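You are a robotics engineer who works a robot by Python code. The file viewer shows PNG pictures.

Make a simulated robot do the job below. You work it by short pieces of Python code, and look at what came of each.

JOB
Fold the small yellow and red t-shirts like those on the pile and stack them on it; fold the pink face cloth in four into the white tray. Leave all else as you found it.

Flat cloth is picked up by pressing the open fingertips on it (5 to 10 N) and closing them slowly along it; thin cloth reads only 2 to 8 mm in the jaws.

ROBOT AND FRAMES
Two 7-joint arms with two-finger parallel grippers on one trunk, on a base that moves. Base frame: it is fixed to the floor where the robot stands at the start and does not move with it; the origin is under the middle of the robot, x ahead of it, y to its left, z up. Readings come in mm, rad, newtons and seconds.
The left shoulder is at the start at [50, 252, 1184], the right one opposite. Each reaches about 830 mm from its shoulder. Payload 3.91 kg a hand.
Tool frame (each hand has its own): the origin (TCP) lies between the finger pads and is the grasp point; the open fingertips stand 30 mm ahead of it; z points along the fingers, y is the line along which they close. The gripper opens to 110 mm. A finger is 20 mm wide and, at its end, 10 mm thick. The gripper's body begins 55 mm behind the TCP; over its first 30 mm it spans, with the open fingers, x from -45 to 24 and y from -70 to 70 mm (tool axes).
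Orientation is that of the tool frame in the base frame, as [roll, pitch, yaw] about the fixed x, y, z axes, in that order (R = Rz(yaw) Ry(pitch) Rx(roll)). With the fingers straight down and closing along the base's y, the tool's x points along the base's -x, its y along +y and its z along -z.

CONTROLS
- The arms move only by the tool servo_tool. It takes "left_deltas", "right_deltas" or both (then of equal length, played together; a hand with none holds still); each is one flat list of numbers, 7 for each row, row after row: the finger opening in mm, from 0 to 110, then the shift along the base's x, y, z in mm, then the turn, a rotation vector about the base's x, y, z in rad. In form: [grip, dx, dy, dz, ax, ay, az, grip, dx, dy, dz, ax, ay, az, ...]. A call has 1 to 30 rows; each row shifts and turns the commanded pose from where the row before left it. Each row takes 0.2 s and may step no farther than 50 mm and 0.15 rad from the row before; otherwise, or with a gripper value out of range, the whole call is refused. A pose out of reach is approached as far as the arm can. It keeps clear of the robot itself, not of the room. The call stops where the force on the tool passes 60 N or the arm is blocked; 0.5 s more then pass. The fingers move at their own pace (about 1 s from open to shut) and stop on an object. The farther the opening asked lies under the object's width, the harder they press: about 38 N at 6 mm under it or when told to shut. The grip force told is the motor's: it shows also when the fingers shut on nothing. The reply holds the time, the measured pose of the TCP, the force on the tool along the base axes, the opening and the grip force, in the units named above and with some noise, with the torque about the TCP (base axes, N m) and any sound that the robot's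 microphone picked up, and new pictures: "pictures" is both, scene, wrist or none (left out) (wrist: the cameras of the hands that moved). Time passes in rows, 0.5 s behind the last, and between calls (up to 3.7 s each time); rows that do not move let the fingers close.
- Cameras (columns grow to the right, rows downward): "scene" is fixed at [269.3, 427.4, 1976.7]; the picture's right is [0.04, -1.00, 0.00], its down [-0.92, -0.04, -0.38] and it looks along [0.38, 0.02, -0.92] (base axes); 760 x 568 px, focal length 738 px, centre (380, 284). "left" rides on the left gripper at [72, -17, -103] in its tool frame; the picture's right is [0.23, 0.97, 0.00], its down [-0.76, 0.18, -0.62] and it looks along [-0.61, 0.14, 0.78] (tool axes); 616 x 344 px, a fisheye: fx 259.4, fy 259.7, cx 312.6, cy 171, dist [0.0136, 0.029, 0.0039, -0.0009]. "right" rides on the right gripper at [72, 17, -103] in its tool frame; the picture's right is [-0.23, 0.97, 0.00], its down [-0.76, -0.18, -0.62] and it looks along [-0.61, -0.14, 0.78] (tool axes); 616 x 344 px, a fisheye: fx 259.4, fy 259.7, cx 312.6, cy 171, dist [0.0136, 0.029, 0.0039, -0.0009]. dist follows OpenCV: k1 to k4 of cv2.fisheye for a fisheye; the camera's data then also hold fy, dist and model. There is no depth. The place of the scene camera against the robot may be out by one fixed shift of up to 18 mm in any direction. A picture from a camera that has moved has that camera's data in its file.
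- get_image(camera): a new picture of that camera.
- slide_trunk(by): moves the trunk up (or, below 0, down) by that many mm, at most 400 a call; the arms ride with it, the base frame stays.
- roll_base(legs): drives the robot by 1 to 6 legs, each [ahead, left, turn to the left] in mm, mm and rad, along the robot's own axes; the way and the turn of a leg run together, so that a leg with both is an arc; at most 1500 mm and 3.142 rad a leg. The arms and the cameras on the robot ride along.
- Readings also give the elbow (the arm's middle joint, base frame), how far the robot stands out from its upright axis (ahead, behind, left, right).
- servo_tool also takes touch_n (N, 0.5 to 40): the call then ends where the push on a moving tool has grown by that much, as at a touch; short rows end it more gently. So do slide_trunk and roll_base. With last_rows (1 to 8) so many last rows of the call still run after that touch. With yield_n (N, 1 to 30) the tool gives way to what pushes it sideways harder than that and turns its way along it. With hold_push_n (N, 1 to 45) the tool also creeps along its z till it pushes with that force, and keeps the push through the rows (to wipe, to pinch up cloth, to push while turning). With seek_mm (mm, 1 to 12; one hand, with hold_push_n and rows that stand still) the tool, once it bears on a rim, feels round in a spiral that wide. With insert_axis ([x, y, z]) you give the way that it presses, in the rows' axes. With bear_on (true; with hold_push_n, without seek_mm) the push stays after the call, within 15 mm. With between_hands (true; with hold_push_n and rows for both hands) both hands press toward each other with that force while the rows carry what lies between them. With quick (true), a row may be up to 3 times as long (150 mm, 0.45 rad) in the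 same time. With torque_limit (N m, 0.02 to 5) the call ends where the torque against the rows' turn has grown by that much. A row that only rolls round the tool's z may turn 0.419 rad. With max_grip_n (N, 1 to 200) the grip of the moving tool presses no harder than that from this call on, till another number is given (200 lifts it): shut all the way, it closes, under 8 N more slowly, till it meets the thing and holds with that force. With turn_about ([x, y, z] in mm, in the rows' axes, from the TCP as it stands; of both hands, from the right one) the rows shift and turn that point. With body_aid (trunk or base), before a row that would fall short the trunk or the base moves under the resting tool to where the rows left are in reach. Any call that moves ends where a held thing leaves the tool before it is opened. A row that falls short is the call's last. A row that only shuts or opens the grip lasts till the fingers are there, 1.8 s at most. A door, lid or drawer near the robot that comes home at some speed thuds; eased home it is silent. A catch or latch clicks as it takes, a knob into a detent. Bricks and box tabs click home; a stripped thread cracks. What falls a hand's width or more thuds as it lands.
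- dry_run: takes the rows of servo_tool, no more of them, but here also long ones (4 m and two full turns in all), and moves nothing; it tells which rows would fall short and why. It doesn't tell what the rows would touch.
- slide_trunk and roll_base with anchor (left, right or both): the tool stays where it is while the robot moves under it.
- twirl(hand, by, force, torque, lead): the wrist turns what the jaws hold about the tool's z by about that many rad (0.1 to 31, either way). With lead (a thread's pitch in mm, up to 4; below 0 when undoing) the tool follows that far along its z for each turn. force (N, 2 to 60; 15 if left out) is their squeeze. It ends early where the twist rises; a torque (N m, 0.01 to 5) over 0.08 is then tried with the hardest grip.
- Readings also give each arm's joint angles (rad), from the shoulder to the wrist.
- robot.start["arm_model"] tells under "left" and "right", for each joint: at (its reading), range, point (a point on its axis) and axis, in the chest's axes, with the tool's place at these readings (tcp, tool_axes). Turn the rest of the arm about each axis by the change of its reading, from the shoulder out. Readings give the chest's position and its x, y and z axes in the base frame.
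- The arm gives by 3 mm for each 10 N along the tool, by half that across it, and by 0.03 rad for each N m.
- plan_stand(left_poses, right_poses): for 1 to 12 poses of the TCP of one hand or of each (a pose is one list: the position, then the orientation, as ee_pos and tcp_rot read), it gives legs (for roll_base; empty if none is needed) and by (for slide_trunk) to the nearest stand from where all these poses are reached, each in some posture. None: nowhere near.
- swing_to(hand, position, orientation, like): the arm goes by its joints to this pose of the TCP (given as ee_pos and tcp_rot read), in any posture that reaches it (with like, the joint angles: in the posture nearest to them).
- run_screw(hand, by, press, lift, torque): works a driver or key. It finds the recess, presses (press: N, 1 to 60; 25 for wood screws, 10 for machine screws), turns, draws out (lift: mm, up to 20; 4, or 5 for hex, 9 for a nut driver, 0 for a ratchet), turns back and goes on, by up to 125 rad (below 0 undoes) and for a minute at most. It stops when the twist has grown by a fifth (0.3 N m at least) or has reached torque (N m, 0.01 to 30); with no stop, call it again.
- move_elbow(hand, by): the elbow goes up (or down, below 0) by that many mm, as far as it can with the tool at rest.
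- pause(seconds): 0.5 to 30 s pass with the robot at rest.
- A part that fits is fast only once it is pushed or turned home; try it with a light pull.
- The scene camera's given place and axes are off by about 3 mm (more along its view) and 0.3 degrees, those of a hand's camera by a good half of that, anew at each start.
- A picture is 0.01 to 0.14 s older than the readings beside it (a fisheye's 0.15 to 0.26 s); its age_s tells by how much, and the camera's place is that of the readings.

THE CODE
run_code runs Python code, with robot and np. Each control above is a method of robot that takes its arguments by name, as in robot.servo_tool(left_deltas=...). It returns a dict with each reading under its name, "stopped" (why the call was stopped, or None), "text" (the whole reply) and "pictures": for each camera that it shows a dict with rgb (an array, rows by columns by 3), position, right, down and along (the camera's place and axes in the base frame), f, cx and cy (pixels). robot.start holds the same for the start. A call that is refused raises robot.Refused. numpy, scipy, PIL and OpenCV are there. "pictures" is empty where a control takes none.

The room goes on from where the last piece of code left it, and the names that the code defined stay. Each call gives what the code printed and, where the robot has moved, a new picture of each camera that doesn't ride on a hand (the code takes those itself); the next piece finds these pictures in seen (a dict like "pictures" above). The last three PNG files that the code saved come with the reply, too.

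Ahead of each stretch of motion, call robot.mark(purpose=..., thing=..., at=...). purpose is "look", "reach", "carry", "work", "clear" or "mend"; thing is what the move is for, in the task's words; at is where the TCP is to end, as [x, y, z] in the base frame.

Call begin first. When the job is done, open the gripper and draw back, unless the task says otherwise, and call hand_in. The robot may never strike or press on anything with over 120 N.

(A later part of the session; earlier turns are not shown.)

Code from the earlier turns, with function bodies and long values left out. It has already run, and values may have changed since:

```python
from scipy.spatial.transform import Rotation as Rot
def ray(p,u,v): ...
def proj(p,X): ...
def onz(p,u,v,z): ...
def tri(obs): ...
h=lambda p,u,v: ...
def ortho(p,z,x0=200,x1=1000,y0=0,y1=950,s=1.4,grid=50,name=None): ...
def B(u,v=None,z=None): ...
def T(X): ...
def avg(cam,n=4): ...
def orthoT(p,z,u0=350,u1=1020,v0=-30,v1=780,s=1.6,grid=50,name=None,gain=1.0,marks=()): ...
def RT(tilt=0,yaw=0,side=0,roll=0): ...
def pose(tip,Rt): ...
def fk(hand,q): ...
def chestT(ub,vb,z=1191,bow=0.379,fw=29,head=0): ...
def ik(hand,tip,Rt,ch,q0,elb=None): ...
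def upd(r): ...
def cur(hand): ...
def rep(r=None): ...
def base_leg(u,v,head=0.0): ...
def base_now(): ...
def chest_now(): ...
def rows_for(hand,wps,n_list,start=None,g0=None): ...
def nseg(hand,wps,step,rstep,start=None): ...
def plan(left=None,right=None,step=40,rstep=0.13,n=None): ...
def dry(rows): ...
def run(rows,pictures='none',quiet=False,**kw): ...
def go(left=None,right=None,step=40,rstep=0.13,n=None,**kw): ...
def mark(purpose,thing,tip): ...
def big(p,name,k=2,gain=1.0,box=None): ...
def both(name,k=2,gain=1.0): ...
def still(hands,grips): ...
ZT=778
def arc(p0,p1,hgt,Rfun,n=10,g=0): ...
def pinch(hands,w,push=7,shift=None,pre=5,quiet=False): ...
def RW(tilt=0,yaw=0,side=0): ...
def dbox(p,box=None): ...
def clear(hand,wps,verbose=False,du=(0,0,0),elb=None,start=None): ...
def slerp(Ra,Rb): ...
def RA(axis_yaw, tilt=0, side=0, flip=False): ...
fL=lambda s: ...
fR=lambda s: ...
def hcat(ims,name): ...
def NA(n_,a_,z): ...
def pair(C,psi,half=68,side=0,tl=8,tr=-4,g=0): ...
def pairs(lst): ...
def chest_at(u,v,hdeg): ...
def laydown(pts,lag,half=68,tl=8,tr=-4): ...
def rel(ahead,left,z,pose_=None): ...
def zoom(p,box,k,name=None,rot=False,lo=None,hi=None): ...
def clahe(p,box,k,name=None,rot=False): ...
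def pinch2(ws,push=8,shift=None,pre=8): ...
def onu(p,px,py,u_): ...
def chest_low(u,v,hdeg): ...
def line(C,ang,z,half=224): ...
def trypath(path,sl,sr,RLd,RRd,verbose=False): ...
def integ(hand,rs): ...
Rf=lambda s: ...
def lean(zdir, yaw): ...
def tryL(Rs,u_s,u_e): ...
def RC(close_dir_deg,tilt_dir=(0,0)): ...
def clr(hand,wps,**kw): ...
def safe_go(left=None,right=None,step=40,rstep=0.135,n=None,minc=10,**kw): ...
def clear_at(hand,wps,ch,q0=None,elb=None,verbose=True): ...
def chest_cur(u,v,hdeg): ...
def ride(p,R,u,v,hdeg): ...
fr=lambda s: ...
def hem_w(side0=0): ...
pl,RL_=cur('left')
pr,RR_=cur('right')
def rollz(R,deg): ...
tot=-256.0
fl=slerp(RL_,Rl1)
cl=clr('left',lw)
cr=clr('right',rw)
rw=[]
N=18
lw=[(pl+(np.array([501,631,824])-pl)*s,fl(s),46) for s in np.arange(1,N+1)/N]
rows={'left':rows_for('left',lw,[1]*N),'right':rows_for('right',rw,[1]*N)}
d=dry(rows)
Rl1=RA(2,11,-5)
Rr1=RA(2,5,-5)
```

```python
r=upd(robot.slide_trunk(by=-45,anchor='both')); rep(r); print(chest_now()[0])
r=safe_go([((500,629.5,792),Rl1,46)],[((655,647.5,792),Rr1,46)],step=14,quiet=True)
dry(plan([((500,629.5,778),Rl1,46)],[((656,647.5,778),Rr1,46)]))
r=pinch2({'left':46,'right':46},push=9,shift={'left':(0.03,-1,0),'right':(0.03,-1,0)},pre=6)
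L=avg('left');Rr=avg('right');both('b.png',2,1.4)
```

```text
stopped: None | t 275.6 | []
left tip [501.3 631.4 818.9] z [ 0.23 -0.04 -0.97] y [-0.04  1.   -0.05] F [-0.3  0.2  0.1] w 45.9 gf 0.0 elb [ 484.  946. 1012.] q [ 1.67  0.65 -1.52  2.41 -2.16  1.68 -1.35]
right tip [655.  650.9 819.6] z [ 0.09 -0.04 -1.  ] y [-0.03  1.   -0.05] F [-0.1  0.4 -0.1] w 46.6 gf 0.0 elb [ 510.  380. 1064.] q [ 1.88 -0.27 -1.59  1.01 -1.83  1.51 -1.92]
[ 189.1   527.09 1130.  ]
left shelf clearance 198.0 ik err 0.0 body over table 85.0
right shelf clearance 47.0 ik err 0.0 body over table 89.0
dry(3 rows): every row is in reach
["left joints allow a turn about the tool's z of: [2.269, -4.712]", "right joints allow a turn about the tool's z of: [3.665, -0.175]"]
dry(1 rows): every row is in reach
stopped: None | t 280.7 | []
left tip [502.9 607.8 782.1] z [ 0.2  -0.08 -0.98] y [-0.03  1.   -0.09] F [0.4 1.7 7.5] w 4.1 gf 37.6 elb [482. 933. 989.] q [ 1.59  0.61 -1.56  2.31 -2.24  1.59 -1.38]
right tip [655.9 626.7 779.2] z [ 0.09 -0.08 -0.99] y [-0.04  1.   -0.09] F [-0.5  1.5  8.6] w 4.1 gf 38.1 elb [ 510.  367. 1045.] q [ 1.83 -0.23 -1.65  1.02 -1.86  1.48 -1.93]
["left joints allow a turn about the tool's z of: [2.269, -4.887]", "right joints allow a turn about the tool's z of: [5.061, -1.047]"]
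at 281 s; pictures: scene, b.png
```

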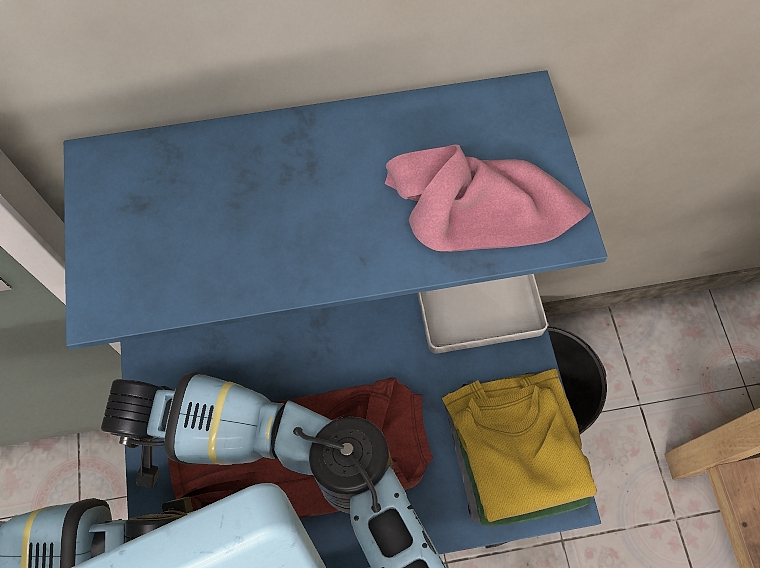

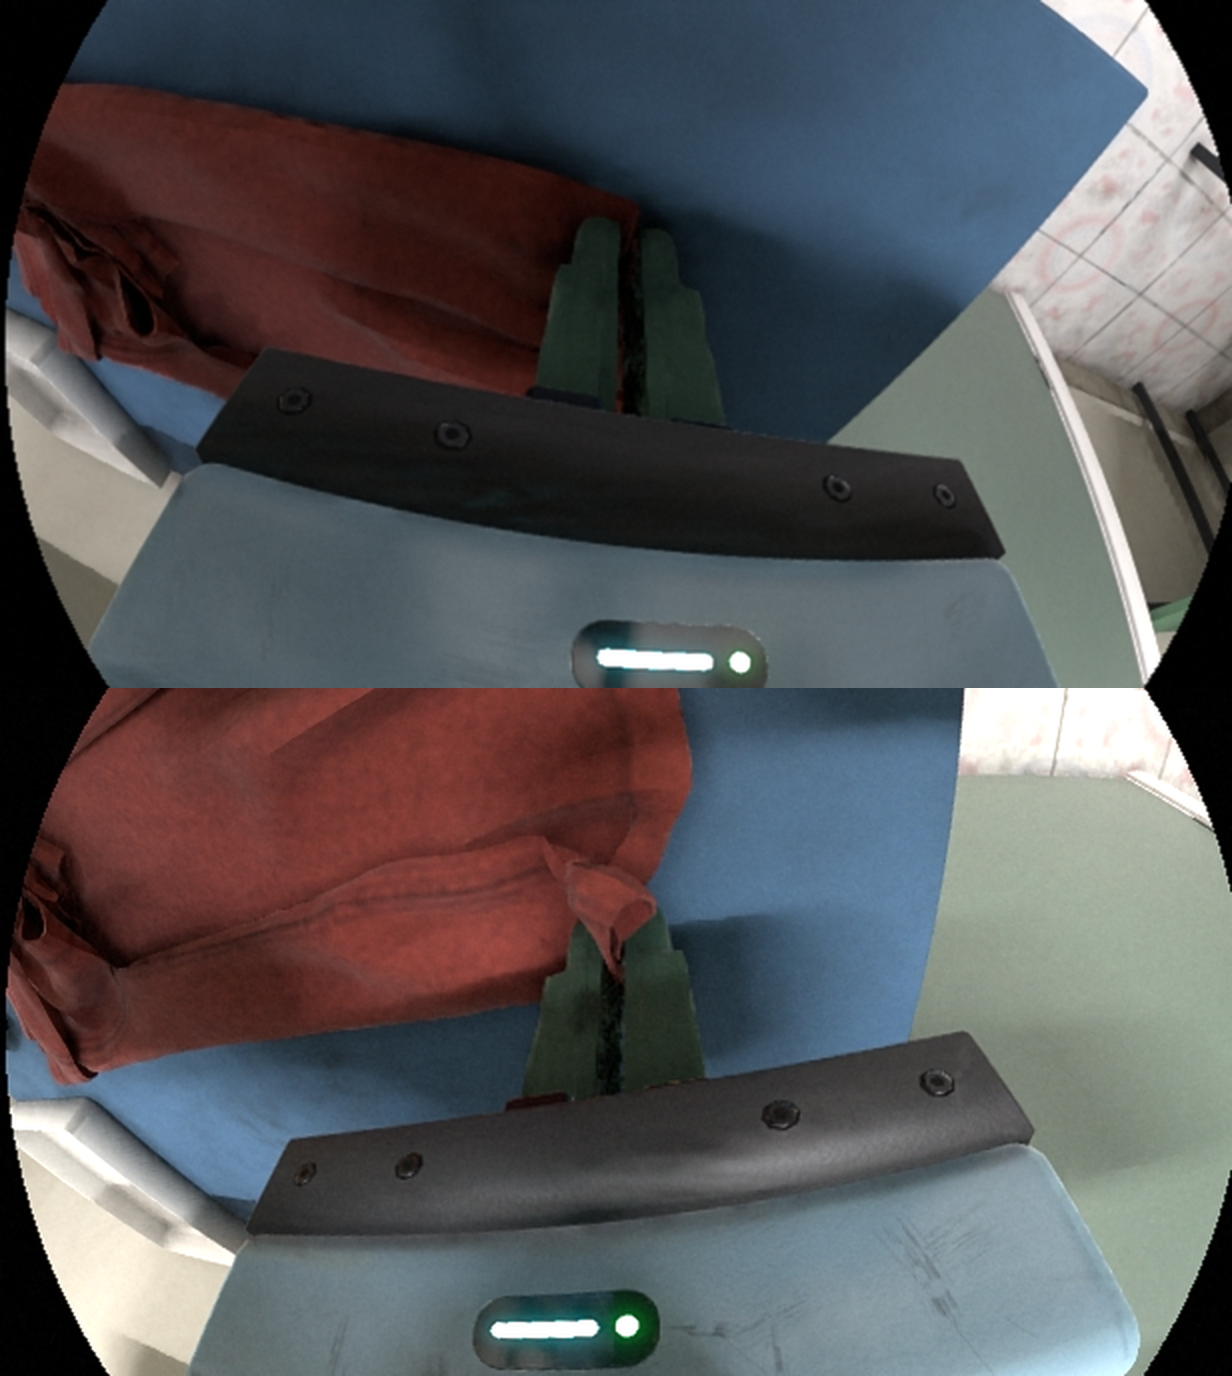

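```python
pl,RL_=cur('left');pr,RR_=cur('right')
mark('work','red t-shirt hem',(663,330,812))
lw=[(pl+[0,-5,18],RA(2,13,-4),0),((503,582,832),RA(2,18,0),0),((504,548,856),RA(2,21,4),0)]
rw=[(pr+[1,-5,20],RA(2,7,-4),0),((658,600,832),RA(2,11,0),0),((660,566,856),RA(2,13,4),0)]
r=safe_go(lw,rw,step=24)
L=avg('left');Rr=avg('right');both('b.png',2,1.4)
```

```text
left shelf clearance 151.0 ik err 0.0 body over table 93.0
right shelf clearance 35.0 ik err 0.0 body over table 97.0
dry(5 rows): every row is in reach
stopped: None | t 282.9 | []
left tip [504.1 546.7 852.9] z [ 0.35  0.08 -0.93] y [-0.04  1.    0.07] F [-0.   0.4  0. ] w 4.1 gf 37.9 elb [ 544.  816. 1067.] q [ 1.91  0.24 -1.66  2.25 -2.05  1.79 -1.1 ]
right tip [661.9 563.2 851.3] z [ 0.22  0.07 -0.97] y [-0.03  1.    0.07] F [-0.5  0.6 -0.4] w 4.1 gf 38.2 elb [ 528.  250. 1076.] q [ 1.93  0.12 -1.57  1.55 -1.91  1.44 -1.76]
["left joints allow a turn about the tool's z of: [2.094, -4.189]", "right joints allow a turn about the tool's z of: [5.236, -1.222]"]
at 283 s; pictures: scene, b.png
```

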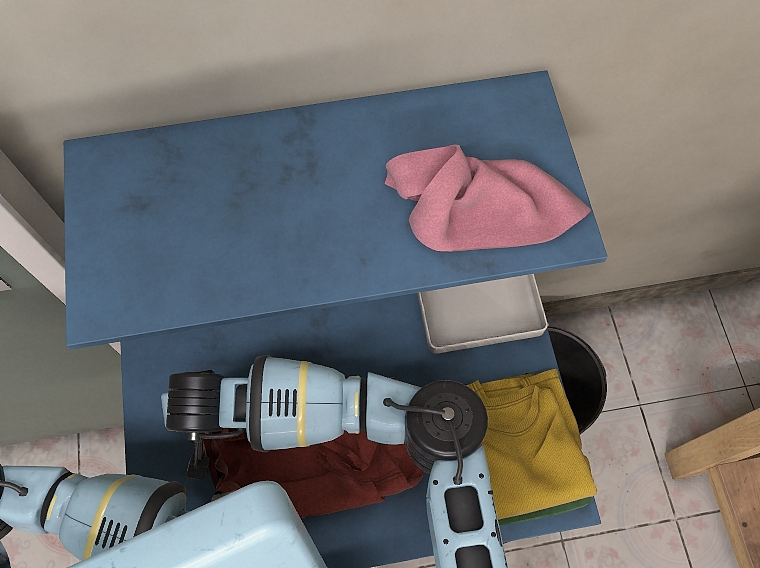

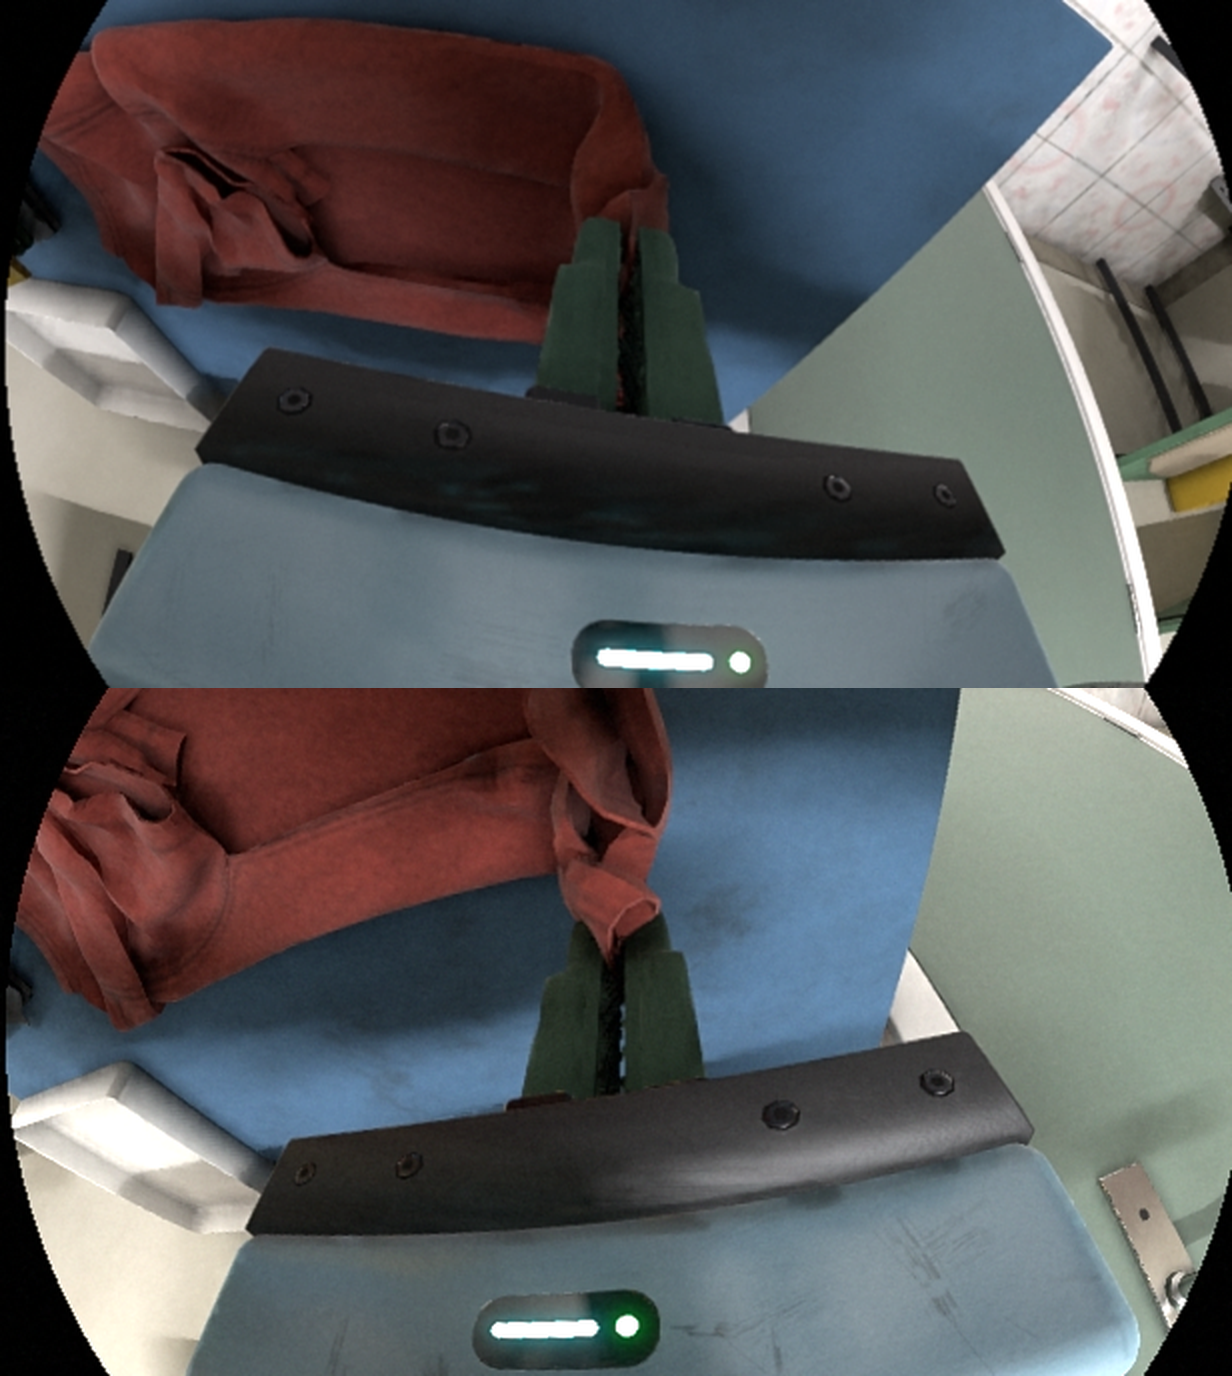

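```python
(ub_,vb_),h_=base_now()
r=upd(robot.roll_base(legs=[base_leg(ub_+2,vb_-185,h_)])); rep(r); print(base_now())
lw=[((508,338,842),RA(2,17,12),0),((509,318,816),RA(2,12,20),0)]
rw=[((664,355,842),RA(2,10,12),0),((665,334,816),RA(2,5,20),0)]
r=safe_go(lw,rw,step=20)
L=avg('left');Rr=avg('right');both('b.png',2,1.4)
S=avg('scene',8);orthoT(S,ZT+14,420,730,180,560,3,name='o.png',gain=1.5)
```

```text
stopped: None | t 285.6 | []
left tip [506.4 362.7 852.8] z [ 0.35  0.08 -0.93] y [-0.04  1.    0.07] F [-0.6  0.2  0. ] w 4.1 gf 38.1 elb [ 545.  632. 1066.] q [ 1.91  0.24 -1.67  2.25 -2.05  1.79 -1.1 ]
right tip [663.2 379.1 851.4] z [ 0.22  0.07 -0.97] y [-0.03  1.    0.07] F [-0.3  0.8 -0.2] w 4.1 gf 38.5 elb [ 530.   67. 1076.] q [ 1.93  0.12 -1.57  1.55 -1.91  1.44 -1.76]
(array([140.7, 345.3]), np.float64(-0.034))
left shelf clearance 99.0 ik err 0.0 body over table 86.0
right shelf clearance 25.0 ik err 0.0 body over table 90.0
dry(4 rows): every row is in reach
stopped: None | t 287.5 | []
left tip [509.  318.8 815.9] z [ 0.2   0.34 -0.92] y [-0.04  0.94  0.34] F [-0.7  0.6  0.1] w 4.1 gf 38.0 elb [ 545.  531. 1096.] q [ 2.01 -0.07 -1.84  1.82 -1.75  1.73 -1.2 ]
right tip [665.3 335.2 816.6] z [ 0.08  0.34 -0.94] y [-0.04  0.94  0.34] F [-0.5  0.5 -0.4] w 4.1 gf 38.6 elb [ 504.  -13. 1033.] q [ 1.77  0.37 -1.48  1.59 -1.78  1.21 -2.  ]
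["left joints allow a turn about the tool's z of: [1.745, -4.189]", "right joints allow a turn about the tool's z of: [5.411, -1.047]"]
at 288 s; pictures: scene, b.png, o.png
```

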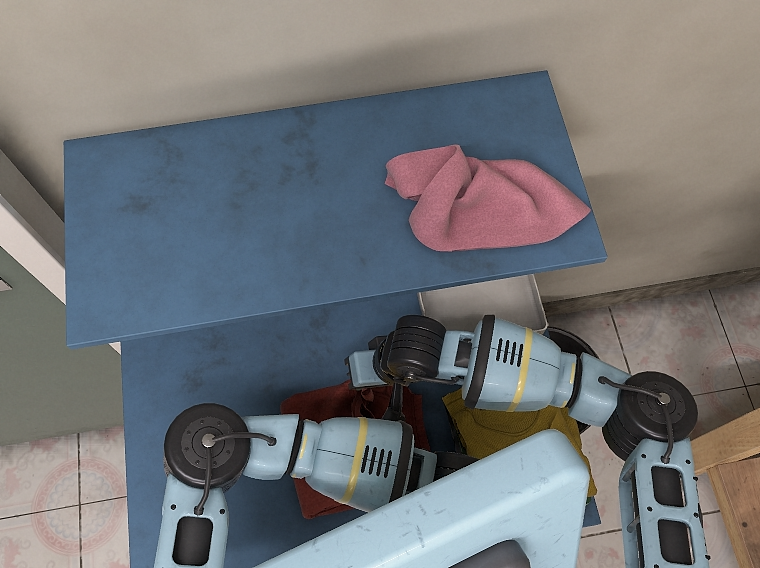

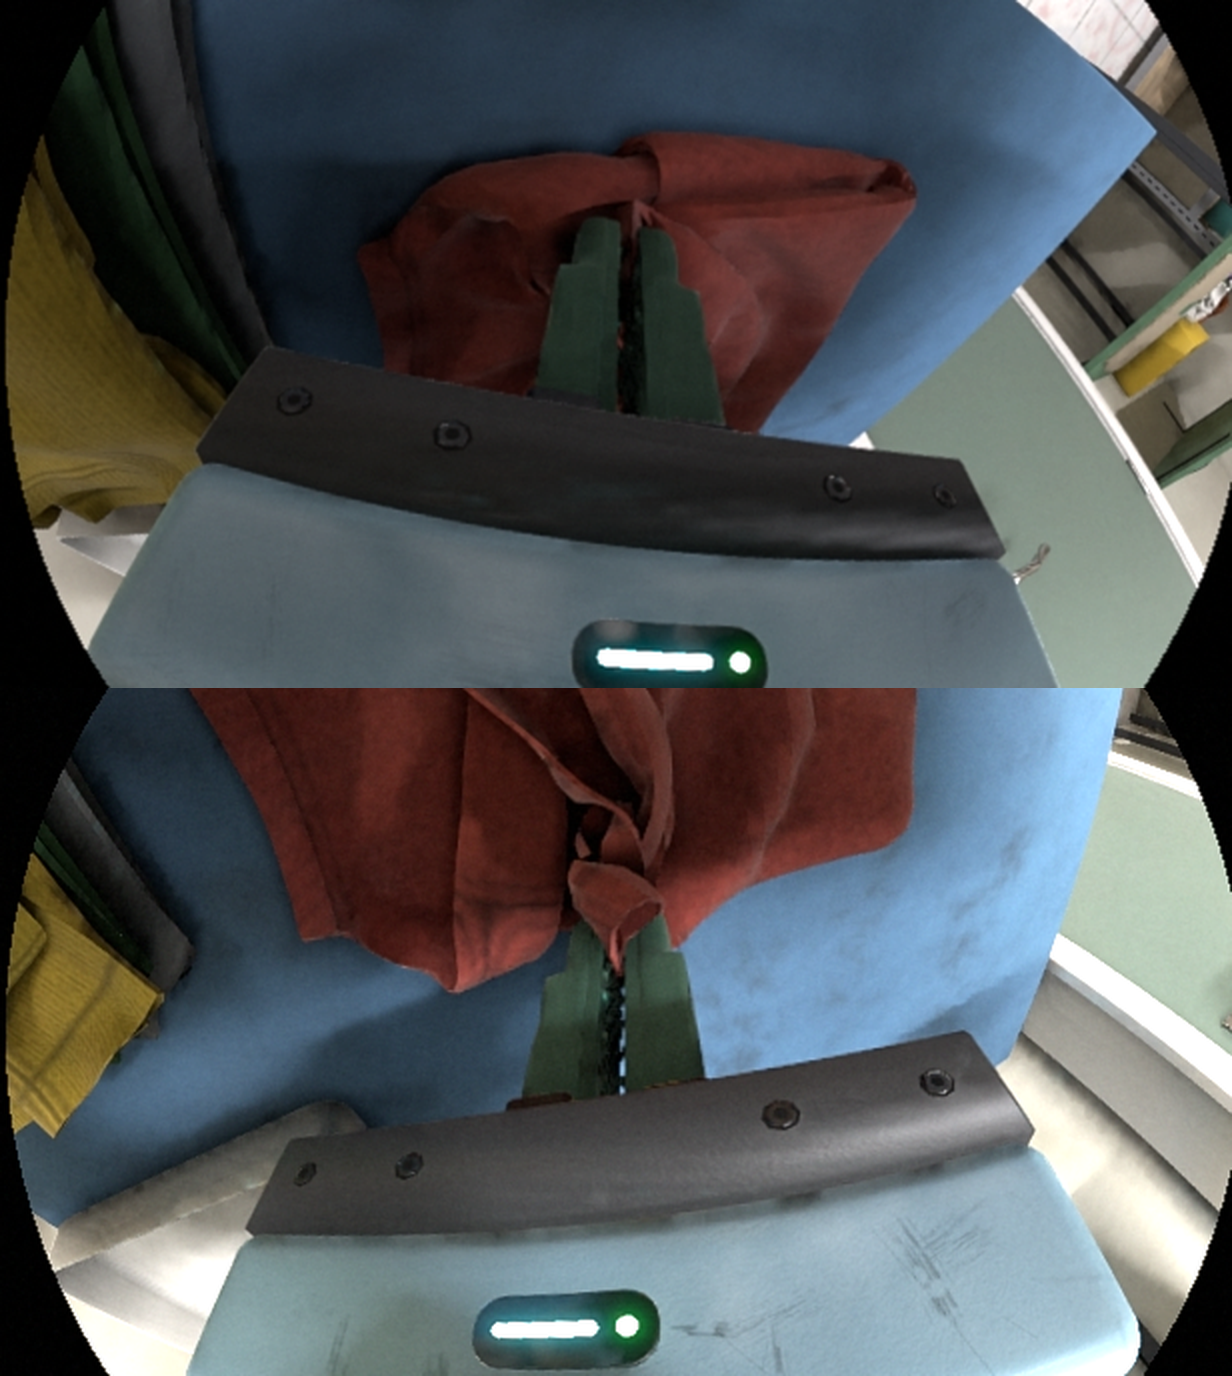

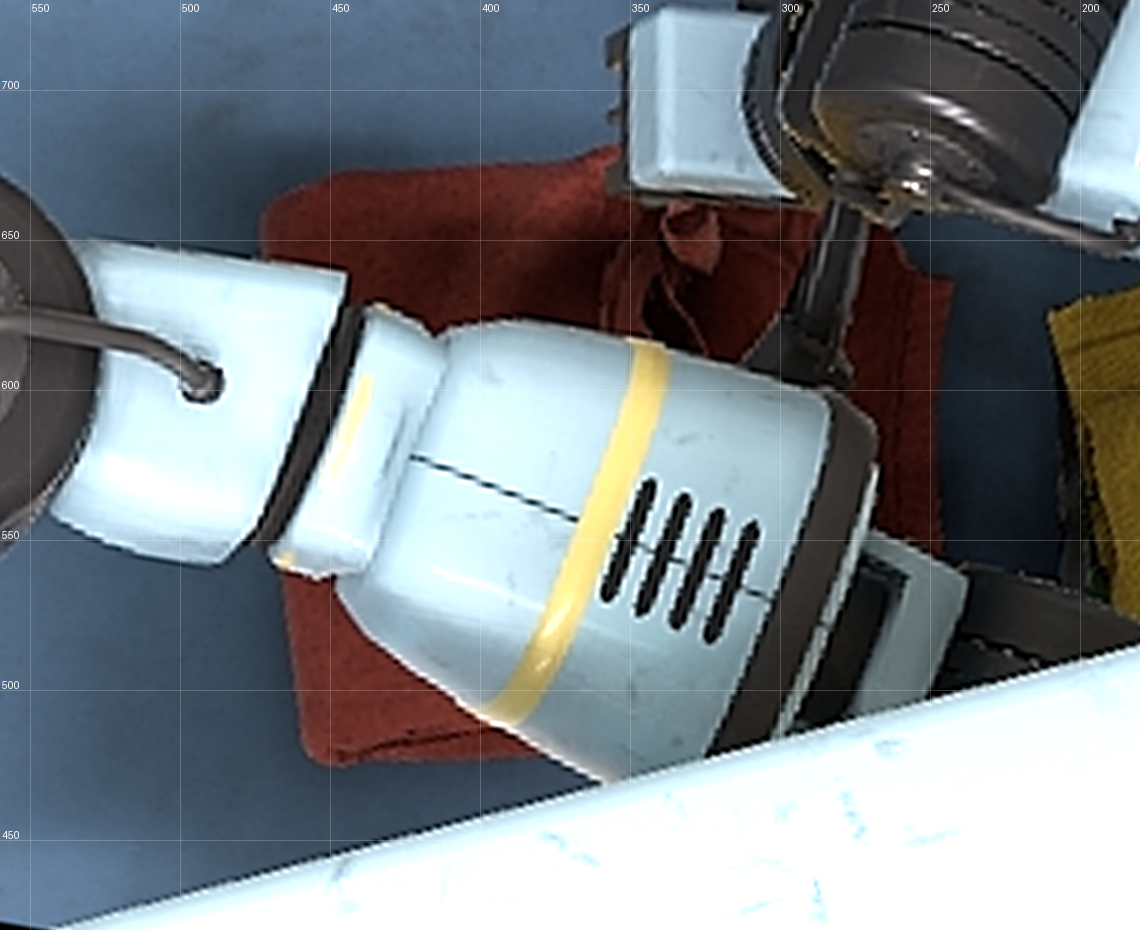

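```python
mark('work','red t-shirt hem',(511,262,806))
lw=[((509,308,808),RA(2,11,20),0),((509,303,808),RA(2,10,12),28),((509,293,807),RA(2,9,7),28),((510,278,806),RA(2,9,4),28),((511,258,805),RA(2,8,2),28),((516,270,838),RA(2,10,5),56)]
rw=[((665,324,811),RA(2,4,20),0),((665,319,811),RA(2,3,12),28),((665,309,810),RA(2,2,7),28),((666,294,809),RA(2,2,4),28),((666,272,808),RA(2,2,2),28),((660,283,838),RA(2,4,5),56)]
r=safe_go(lw,rw,step=17)
L=avg('left');Rr=avg('right');both('b.png',2,1.4)
hcat([orthoT(L,ZT+14,460,620,220,480,4,grid=10,gain=1.7),],'o3.png');orthoT(Rr,ZT+14,560,720,220,480,4,grid=10,gain=1.5,name='o.png')
```

```text
left shelf clearance 96.0 ik err 0.0 body over table 78.0
right shelf clearance 8.0 ik err 0.0 body over table 86.0
dry(10 rows): every row is in reach
NOT RUN
Traceback (most recent call last):
  File "code111", line 4, in <module>
    r=safe_go(lw,rw,step=17)
  File "code91", line 12, in safe_go
    print('NOT RUN'); raise SystemError('not run')
                      ^^^^^^^^^^^^^^^^^^^^^^^^^^^^
SystemError: not run
at 288 s; pictures: scene
```

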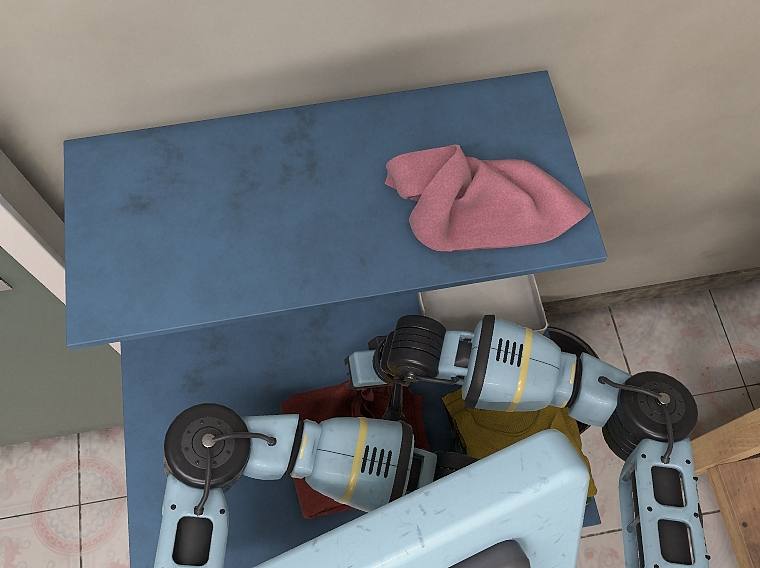

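```python
lw=[((509,308,808),RA(2,12,20),0),((509,303,808),RA(2,12,12),28),((509,293,807),RA(2,12,7),28),((510,278,807),RA(2,12,4),28),((511,258,806),RA(2,12,2),28),((516,270,836),RA(2,13,5),56)]
rw=[((665,324,811),RA(2,5,20),0),((665,319,811),RA(2,5,12),28),((665,309,810),RA(2,5,7),28),((666,294,809),RA(2,5,4),28),((666,272,808),RA(2,5,2),28),((658,283,836),RA(2,7,5),56)]
r=safe_go(lw,rw,step=17)
L=avg('left');Rr=avg('right');both('b.png',2,1.4)
hcat([orthoT(L,ZT+14,460,620,220,480,4,grid=10,gain=1.7),],'o3.png');orthoT(Rr,ZT+14,560,720,220,480,4,grid=10,gain=1.5,name='o.png')
```

```text
left shelf clearance 97.0 ik err 0.0 body over table 78.0
right shelf clearance 21.0 ik err 0.0 body over table 85.0
dry(10 rows): every row is in reach
stopped: None | t 290.0 | []
left tip [516.1 270.1 836.8] z [ 0.22  0.09 -0.97] y [-0.03  1.    0.09] F [0.1 0.2 0.3] w 55.9 gf 0.1 elb [ 547.  544. 1100.] q [ 2.01 -0.02 -1.75  1.86 -1.85  1.58 -1.17]
right tip [657.3 282.7 835.7] z [ 0.12  0.09 -0.99] y [-0.03  1.    0.09] F [-0.4  0.5 -0.2] w 55.9 gf 0.1 elb [ 509.  -21. 1067.] q [ 1.89  0.39 -1.55  1.69 -1.82  1.42 -1.9 ]
["left joints allow a turn about the tool's z of: [1.745, -4.363]", "right joints allow a turn about the tool's z of: [5.236, -1.047]"]
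at 290 s; pictures: scene, b.png, o3.png, o.png
```

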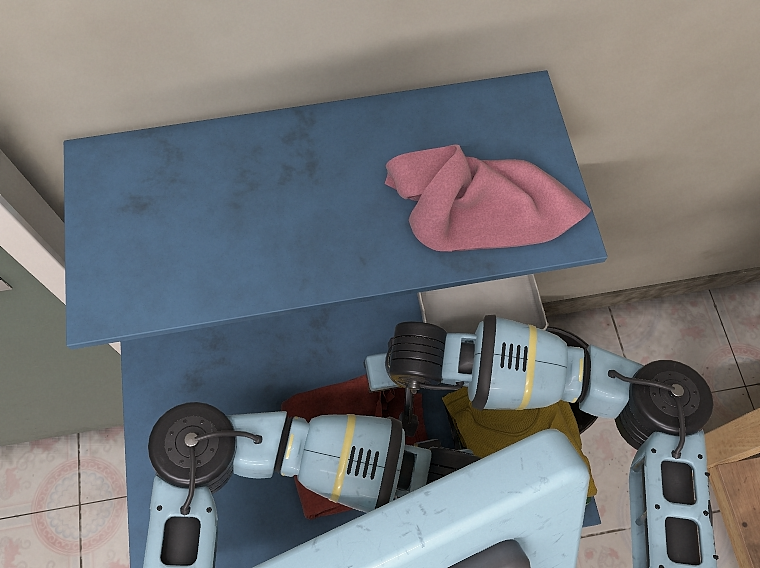

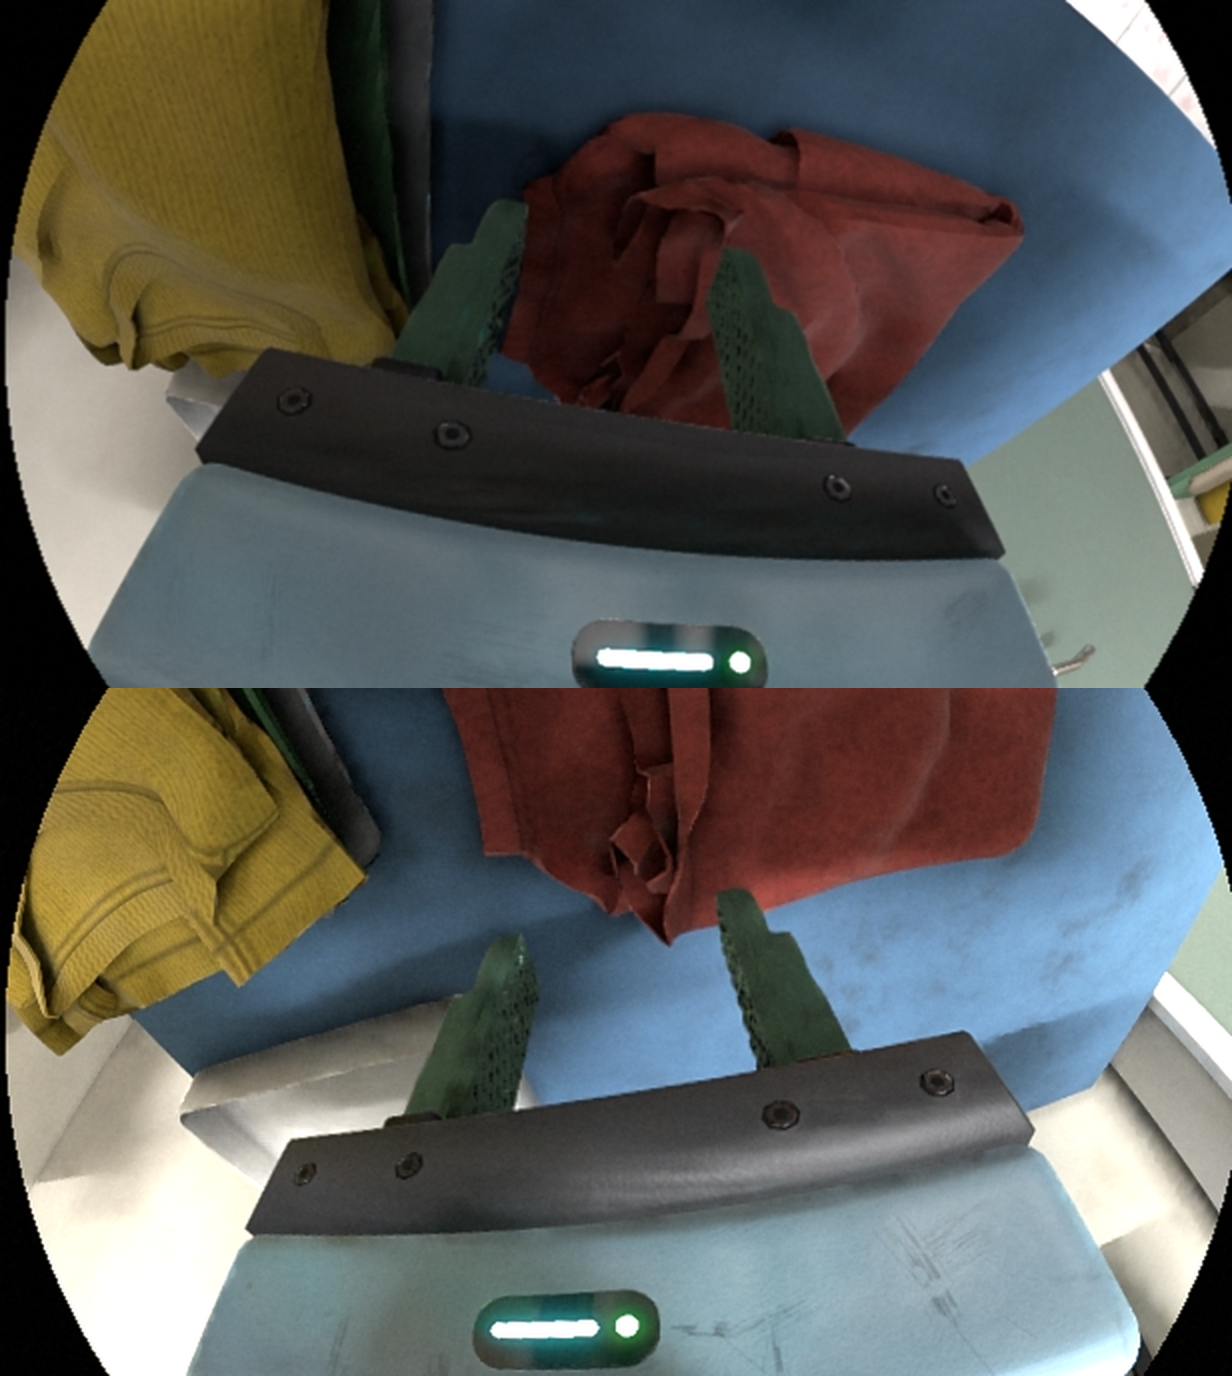

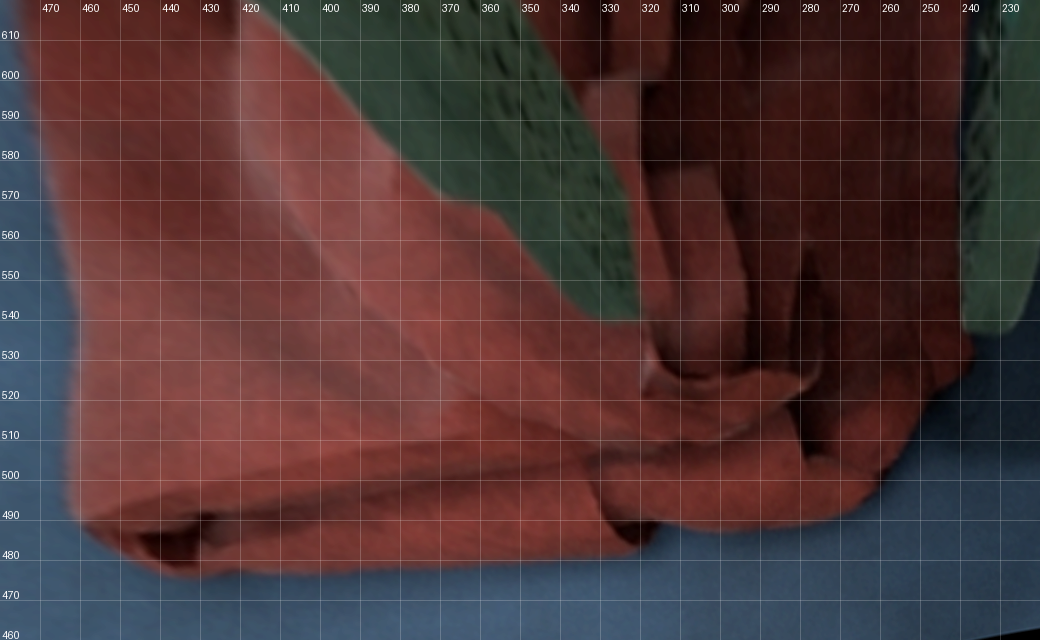

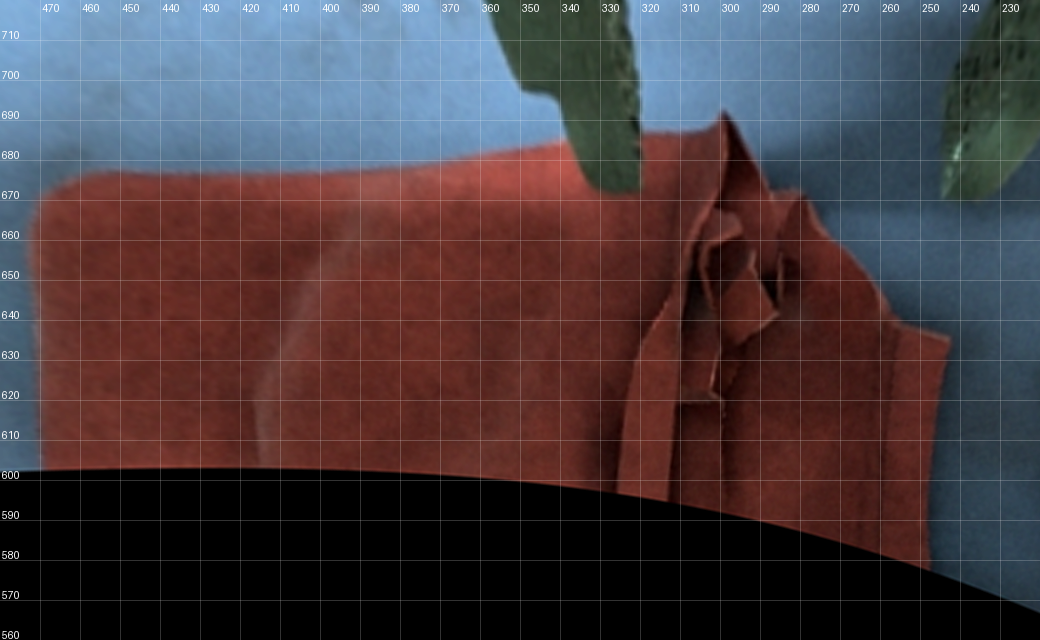

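```python
L=avg('left',10);Rr=avg('right',10)
print(T(np.array(L['position'])),T(np.array(Rr['position'])))
big(L,'b.png',5,2.0,(240,40,520,230));big(Rr,'b2.png',5,1.6,(210,0,490,150))
S=avg('scene',8);big(S,'s.png',7,1.8,(270,360,440,530))
```

```text
[416.64 239.93 948.  ] [568.89 286.01 959.2 ]
at 290 s; pictures: b.png, b2.png, s.png
```

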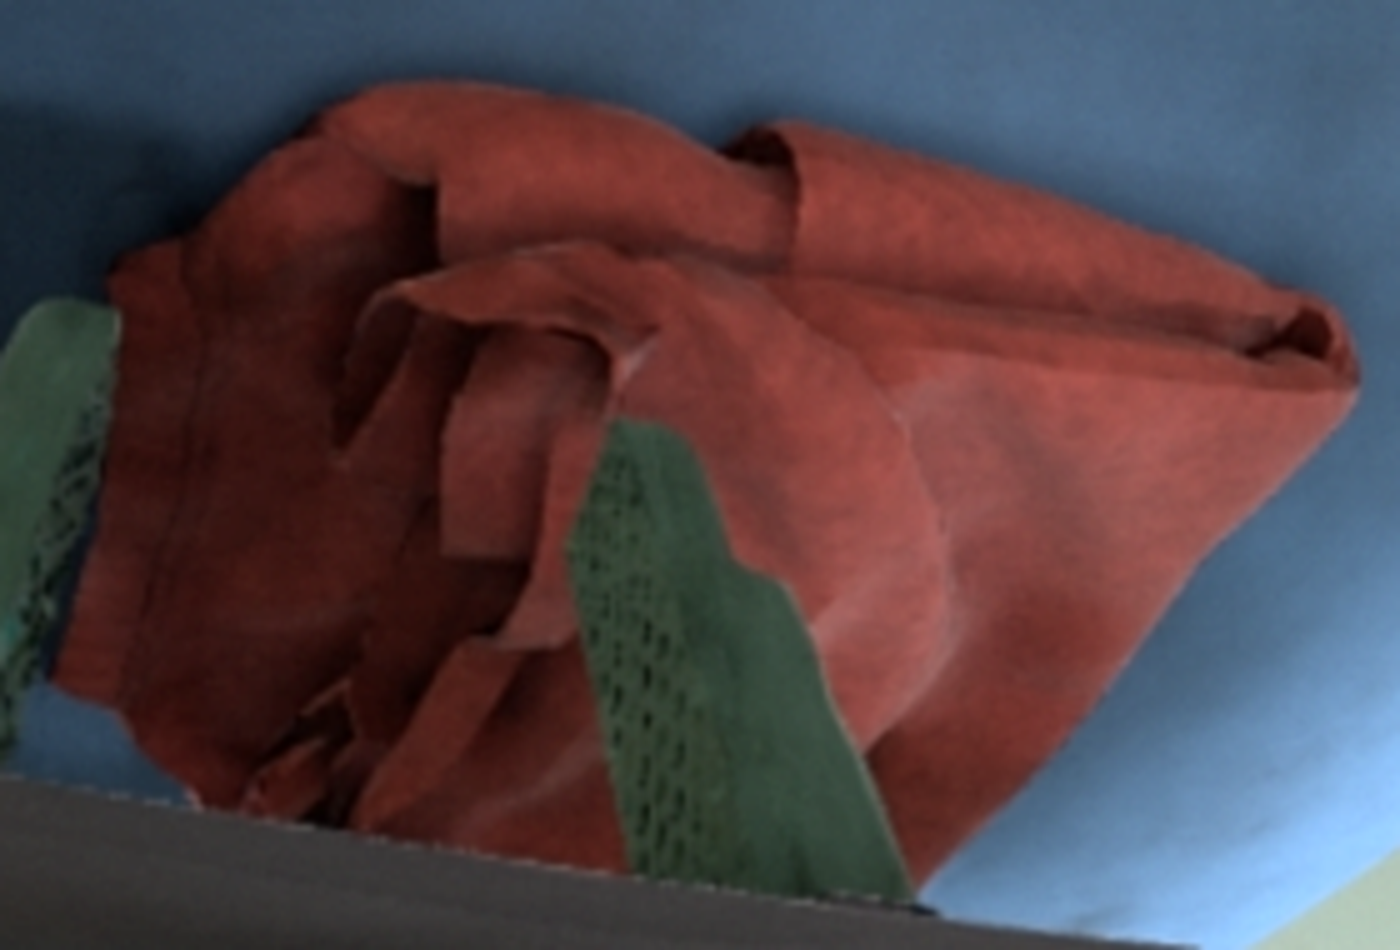

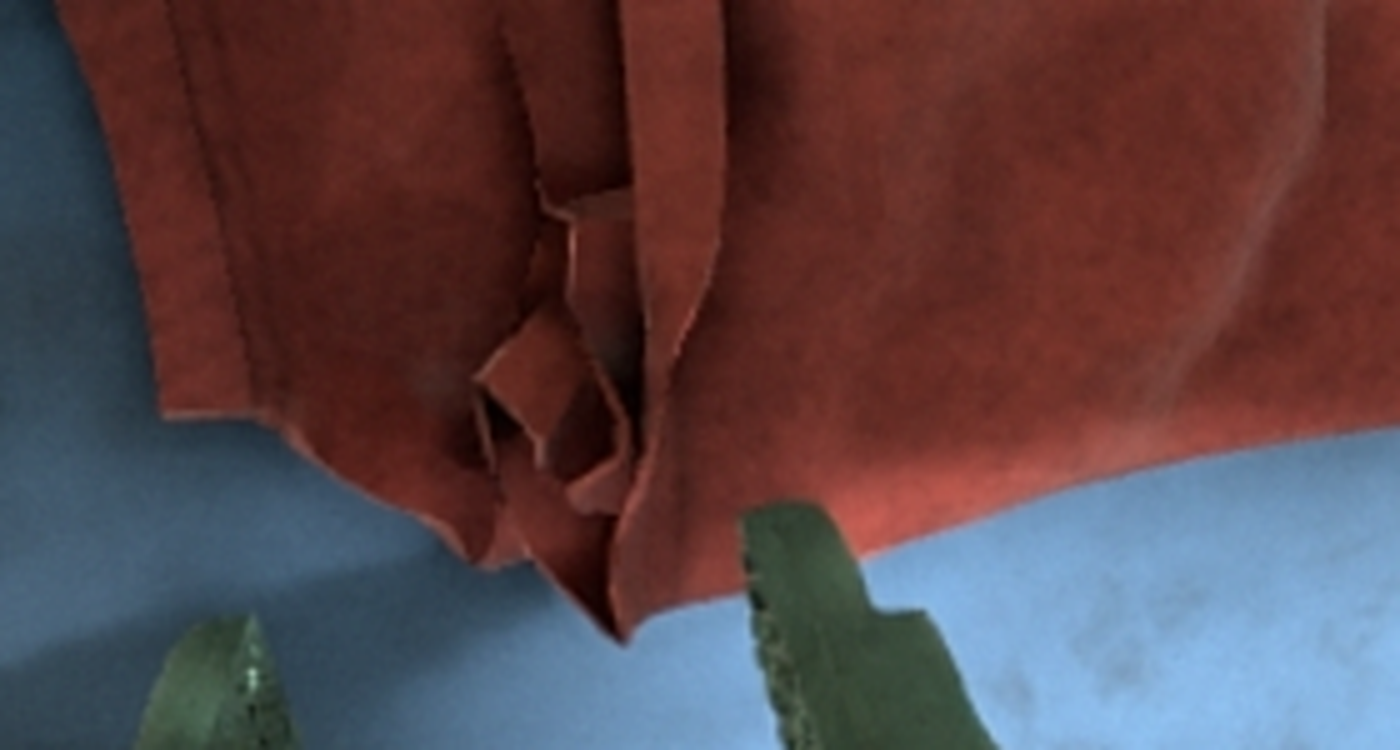

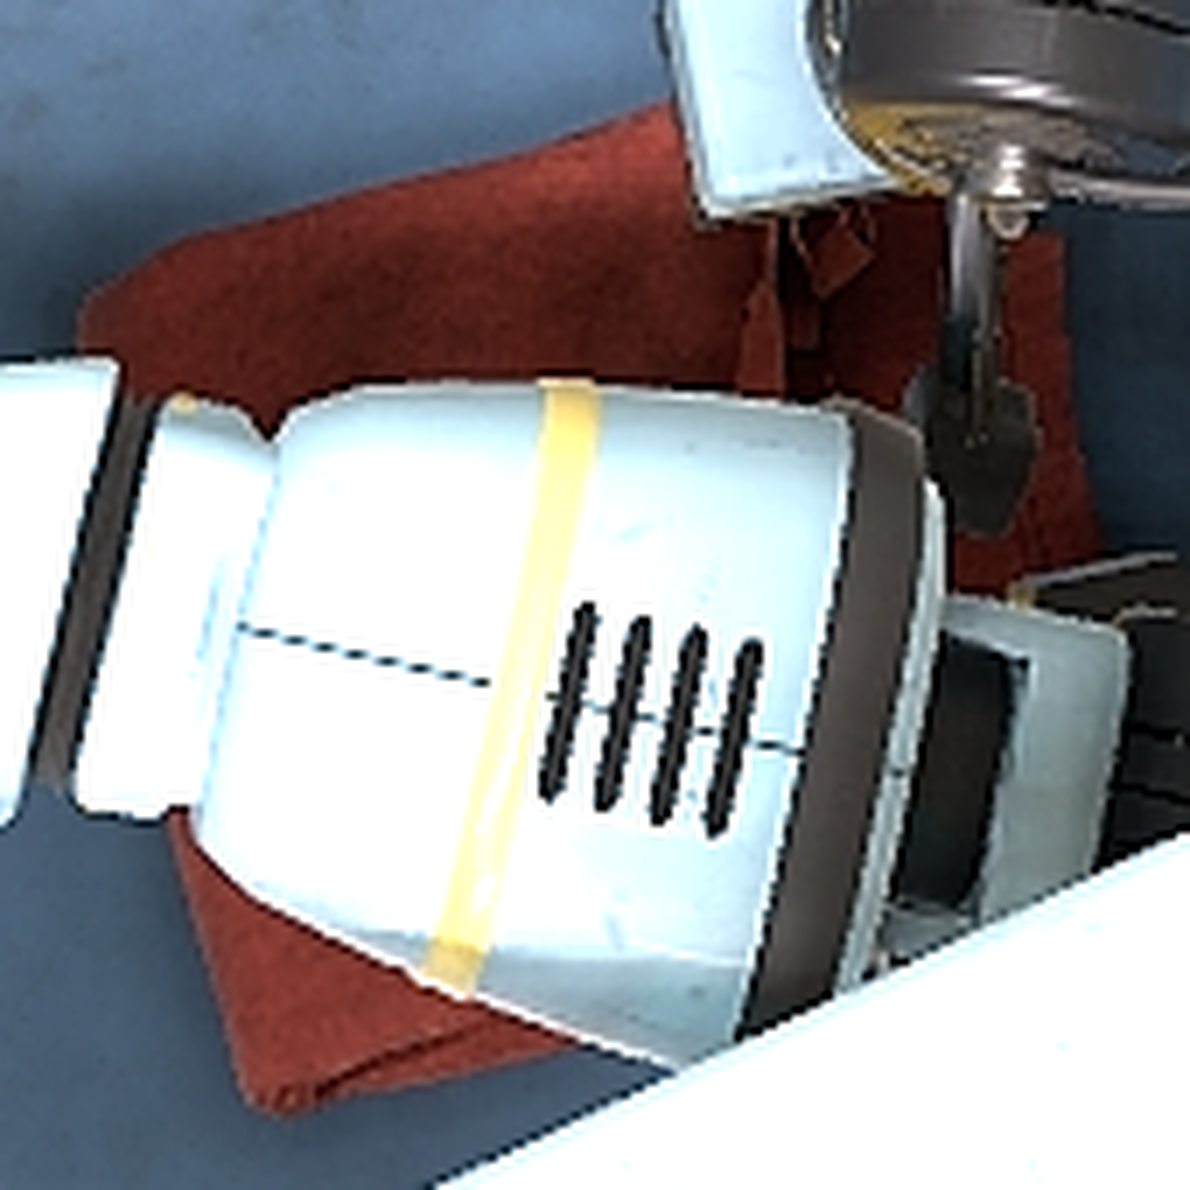

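```python
mark('reach','red t-shirt shoulders',(658,292,785))
Rl1=RA(2,9,6); Rr1=RA(2,2,6)
r=safe_go([((513,281,828),Rl1,79),((512,282,812),Rl1,79),((512,282.5,797),Rl1,79)],[((658,290,828),RA(2,5,6),67),((658,291,812),Rr1,67),((658,291.5,797),Rr1,67)],step=9)
L=avg('left');Rr=avg('right');both('b.png',2,1.5)
```

```text
left shelf clearance 96.0 ik err 0.0 body over table 90.0
right shelf clearance 19.0 ik err 0.0 body over table 95.0
dry(6 rows): every row is in reach
stopped: None | t 291.7 | []
left tip [512.1 282.2 796.4] z [ 0.16  0.11 -0.98] y [-0.03  0.99  0.11] F [-0.3  0.1  0.3] w 79.2 gf 0.2 elb [ 546.  552. 1075.] q [ 1.94 -0.   -1.8   1.83 -1.86  1.54 -1.21]
right tip [658.4 291.4 797. ] z [ 0.03  0.11 -0.99] y [-0.03  0.99  0.11] F [-0.5  0.5 -0.2] w 67.0 gf 0.0 elb [ 510.   -6. 1045.] q [ 1.82  0.35 -1.56  1.56 -1.78  1.38 -1.99]
["left joints allow a turn about the tool's z of: [1.745, -4.363]", "right joints allow a turn about the tool's z of: [5.411, -1.047]"]
at 292 s; pictures: scene, b.png
```

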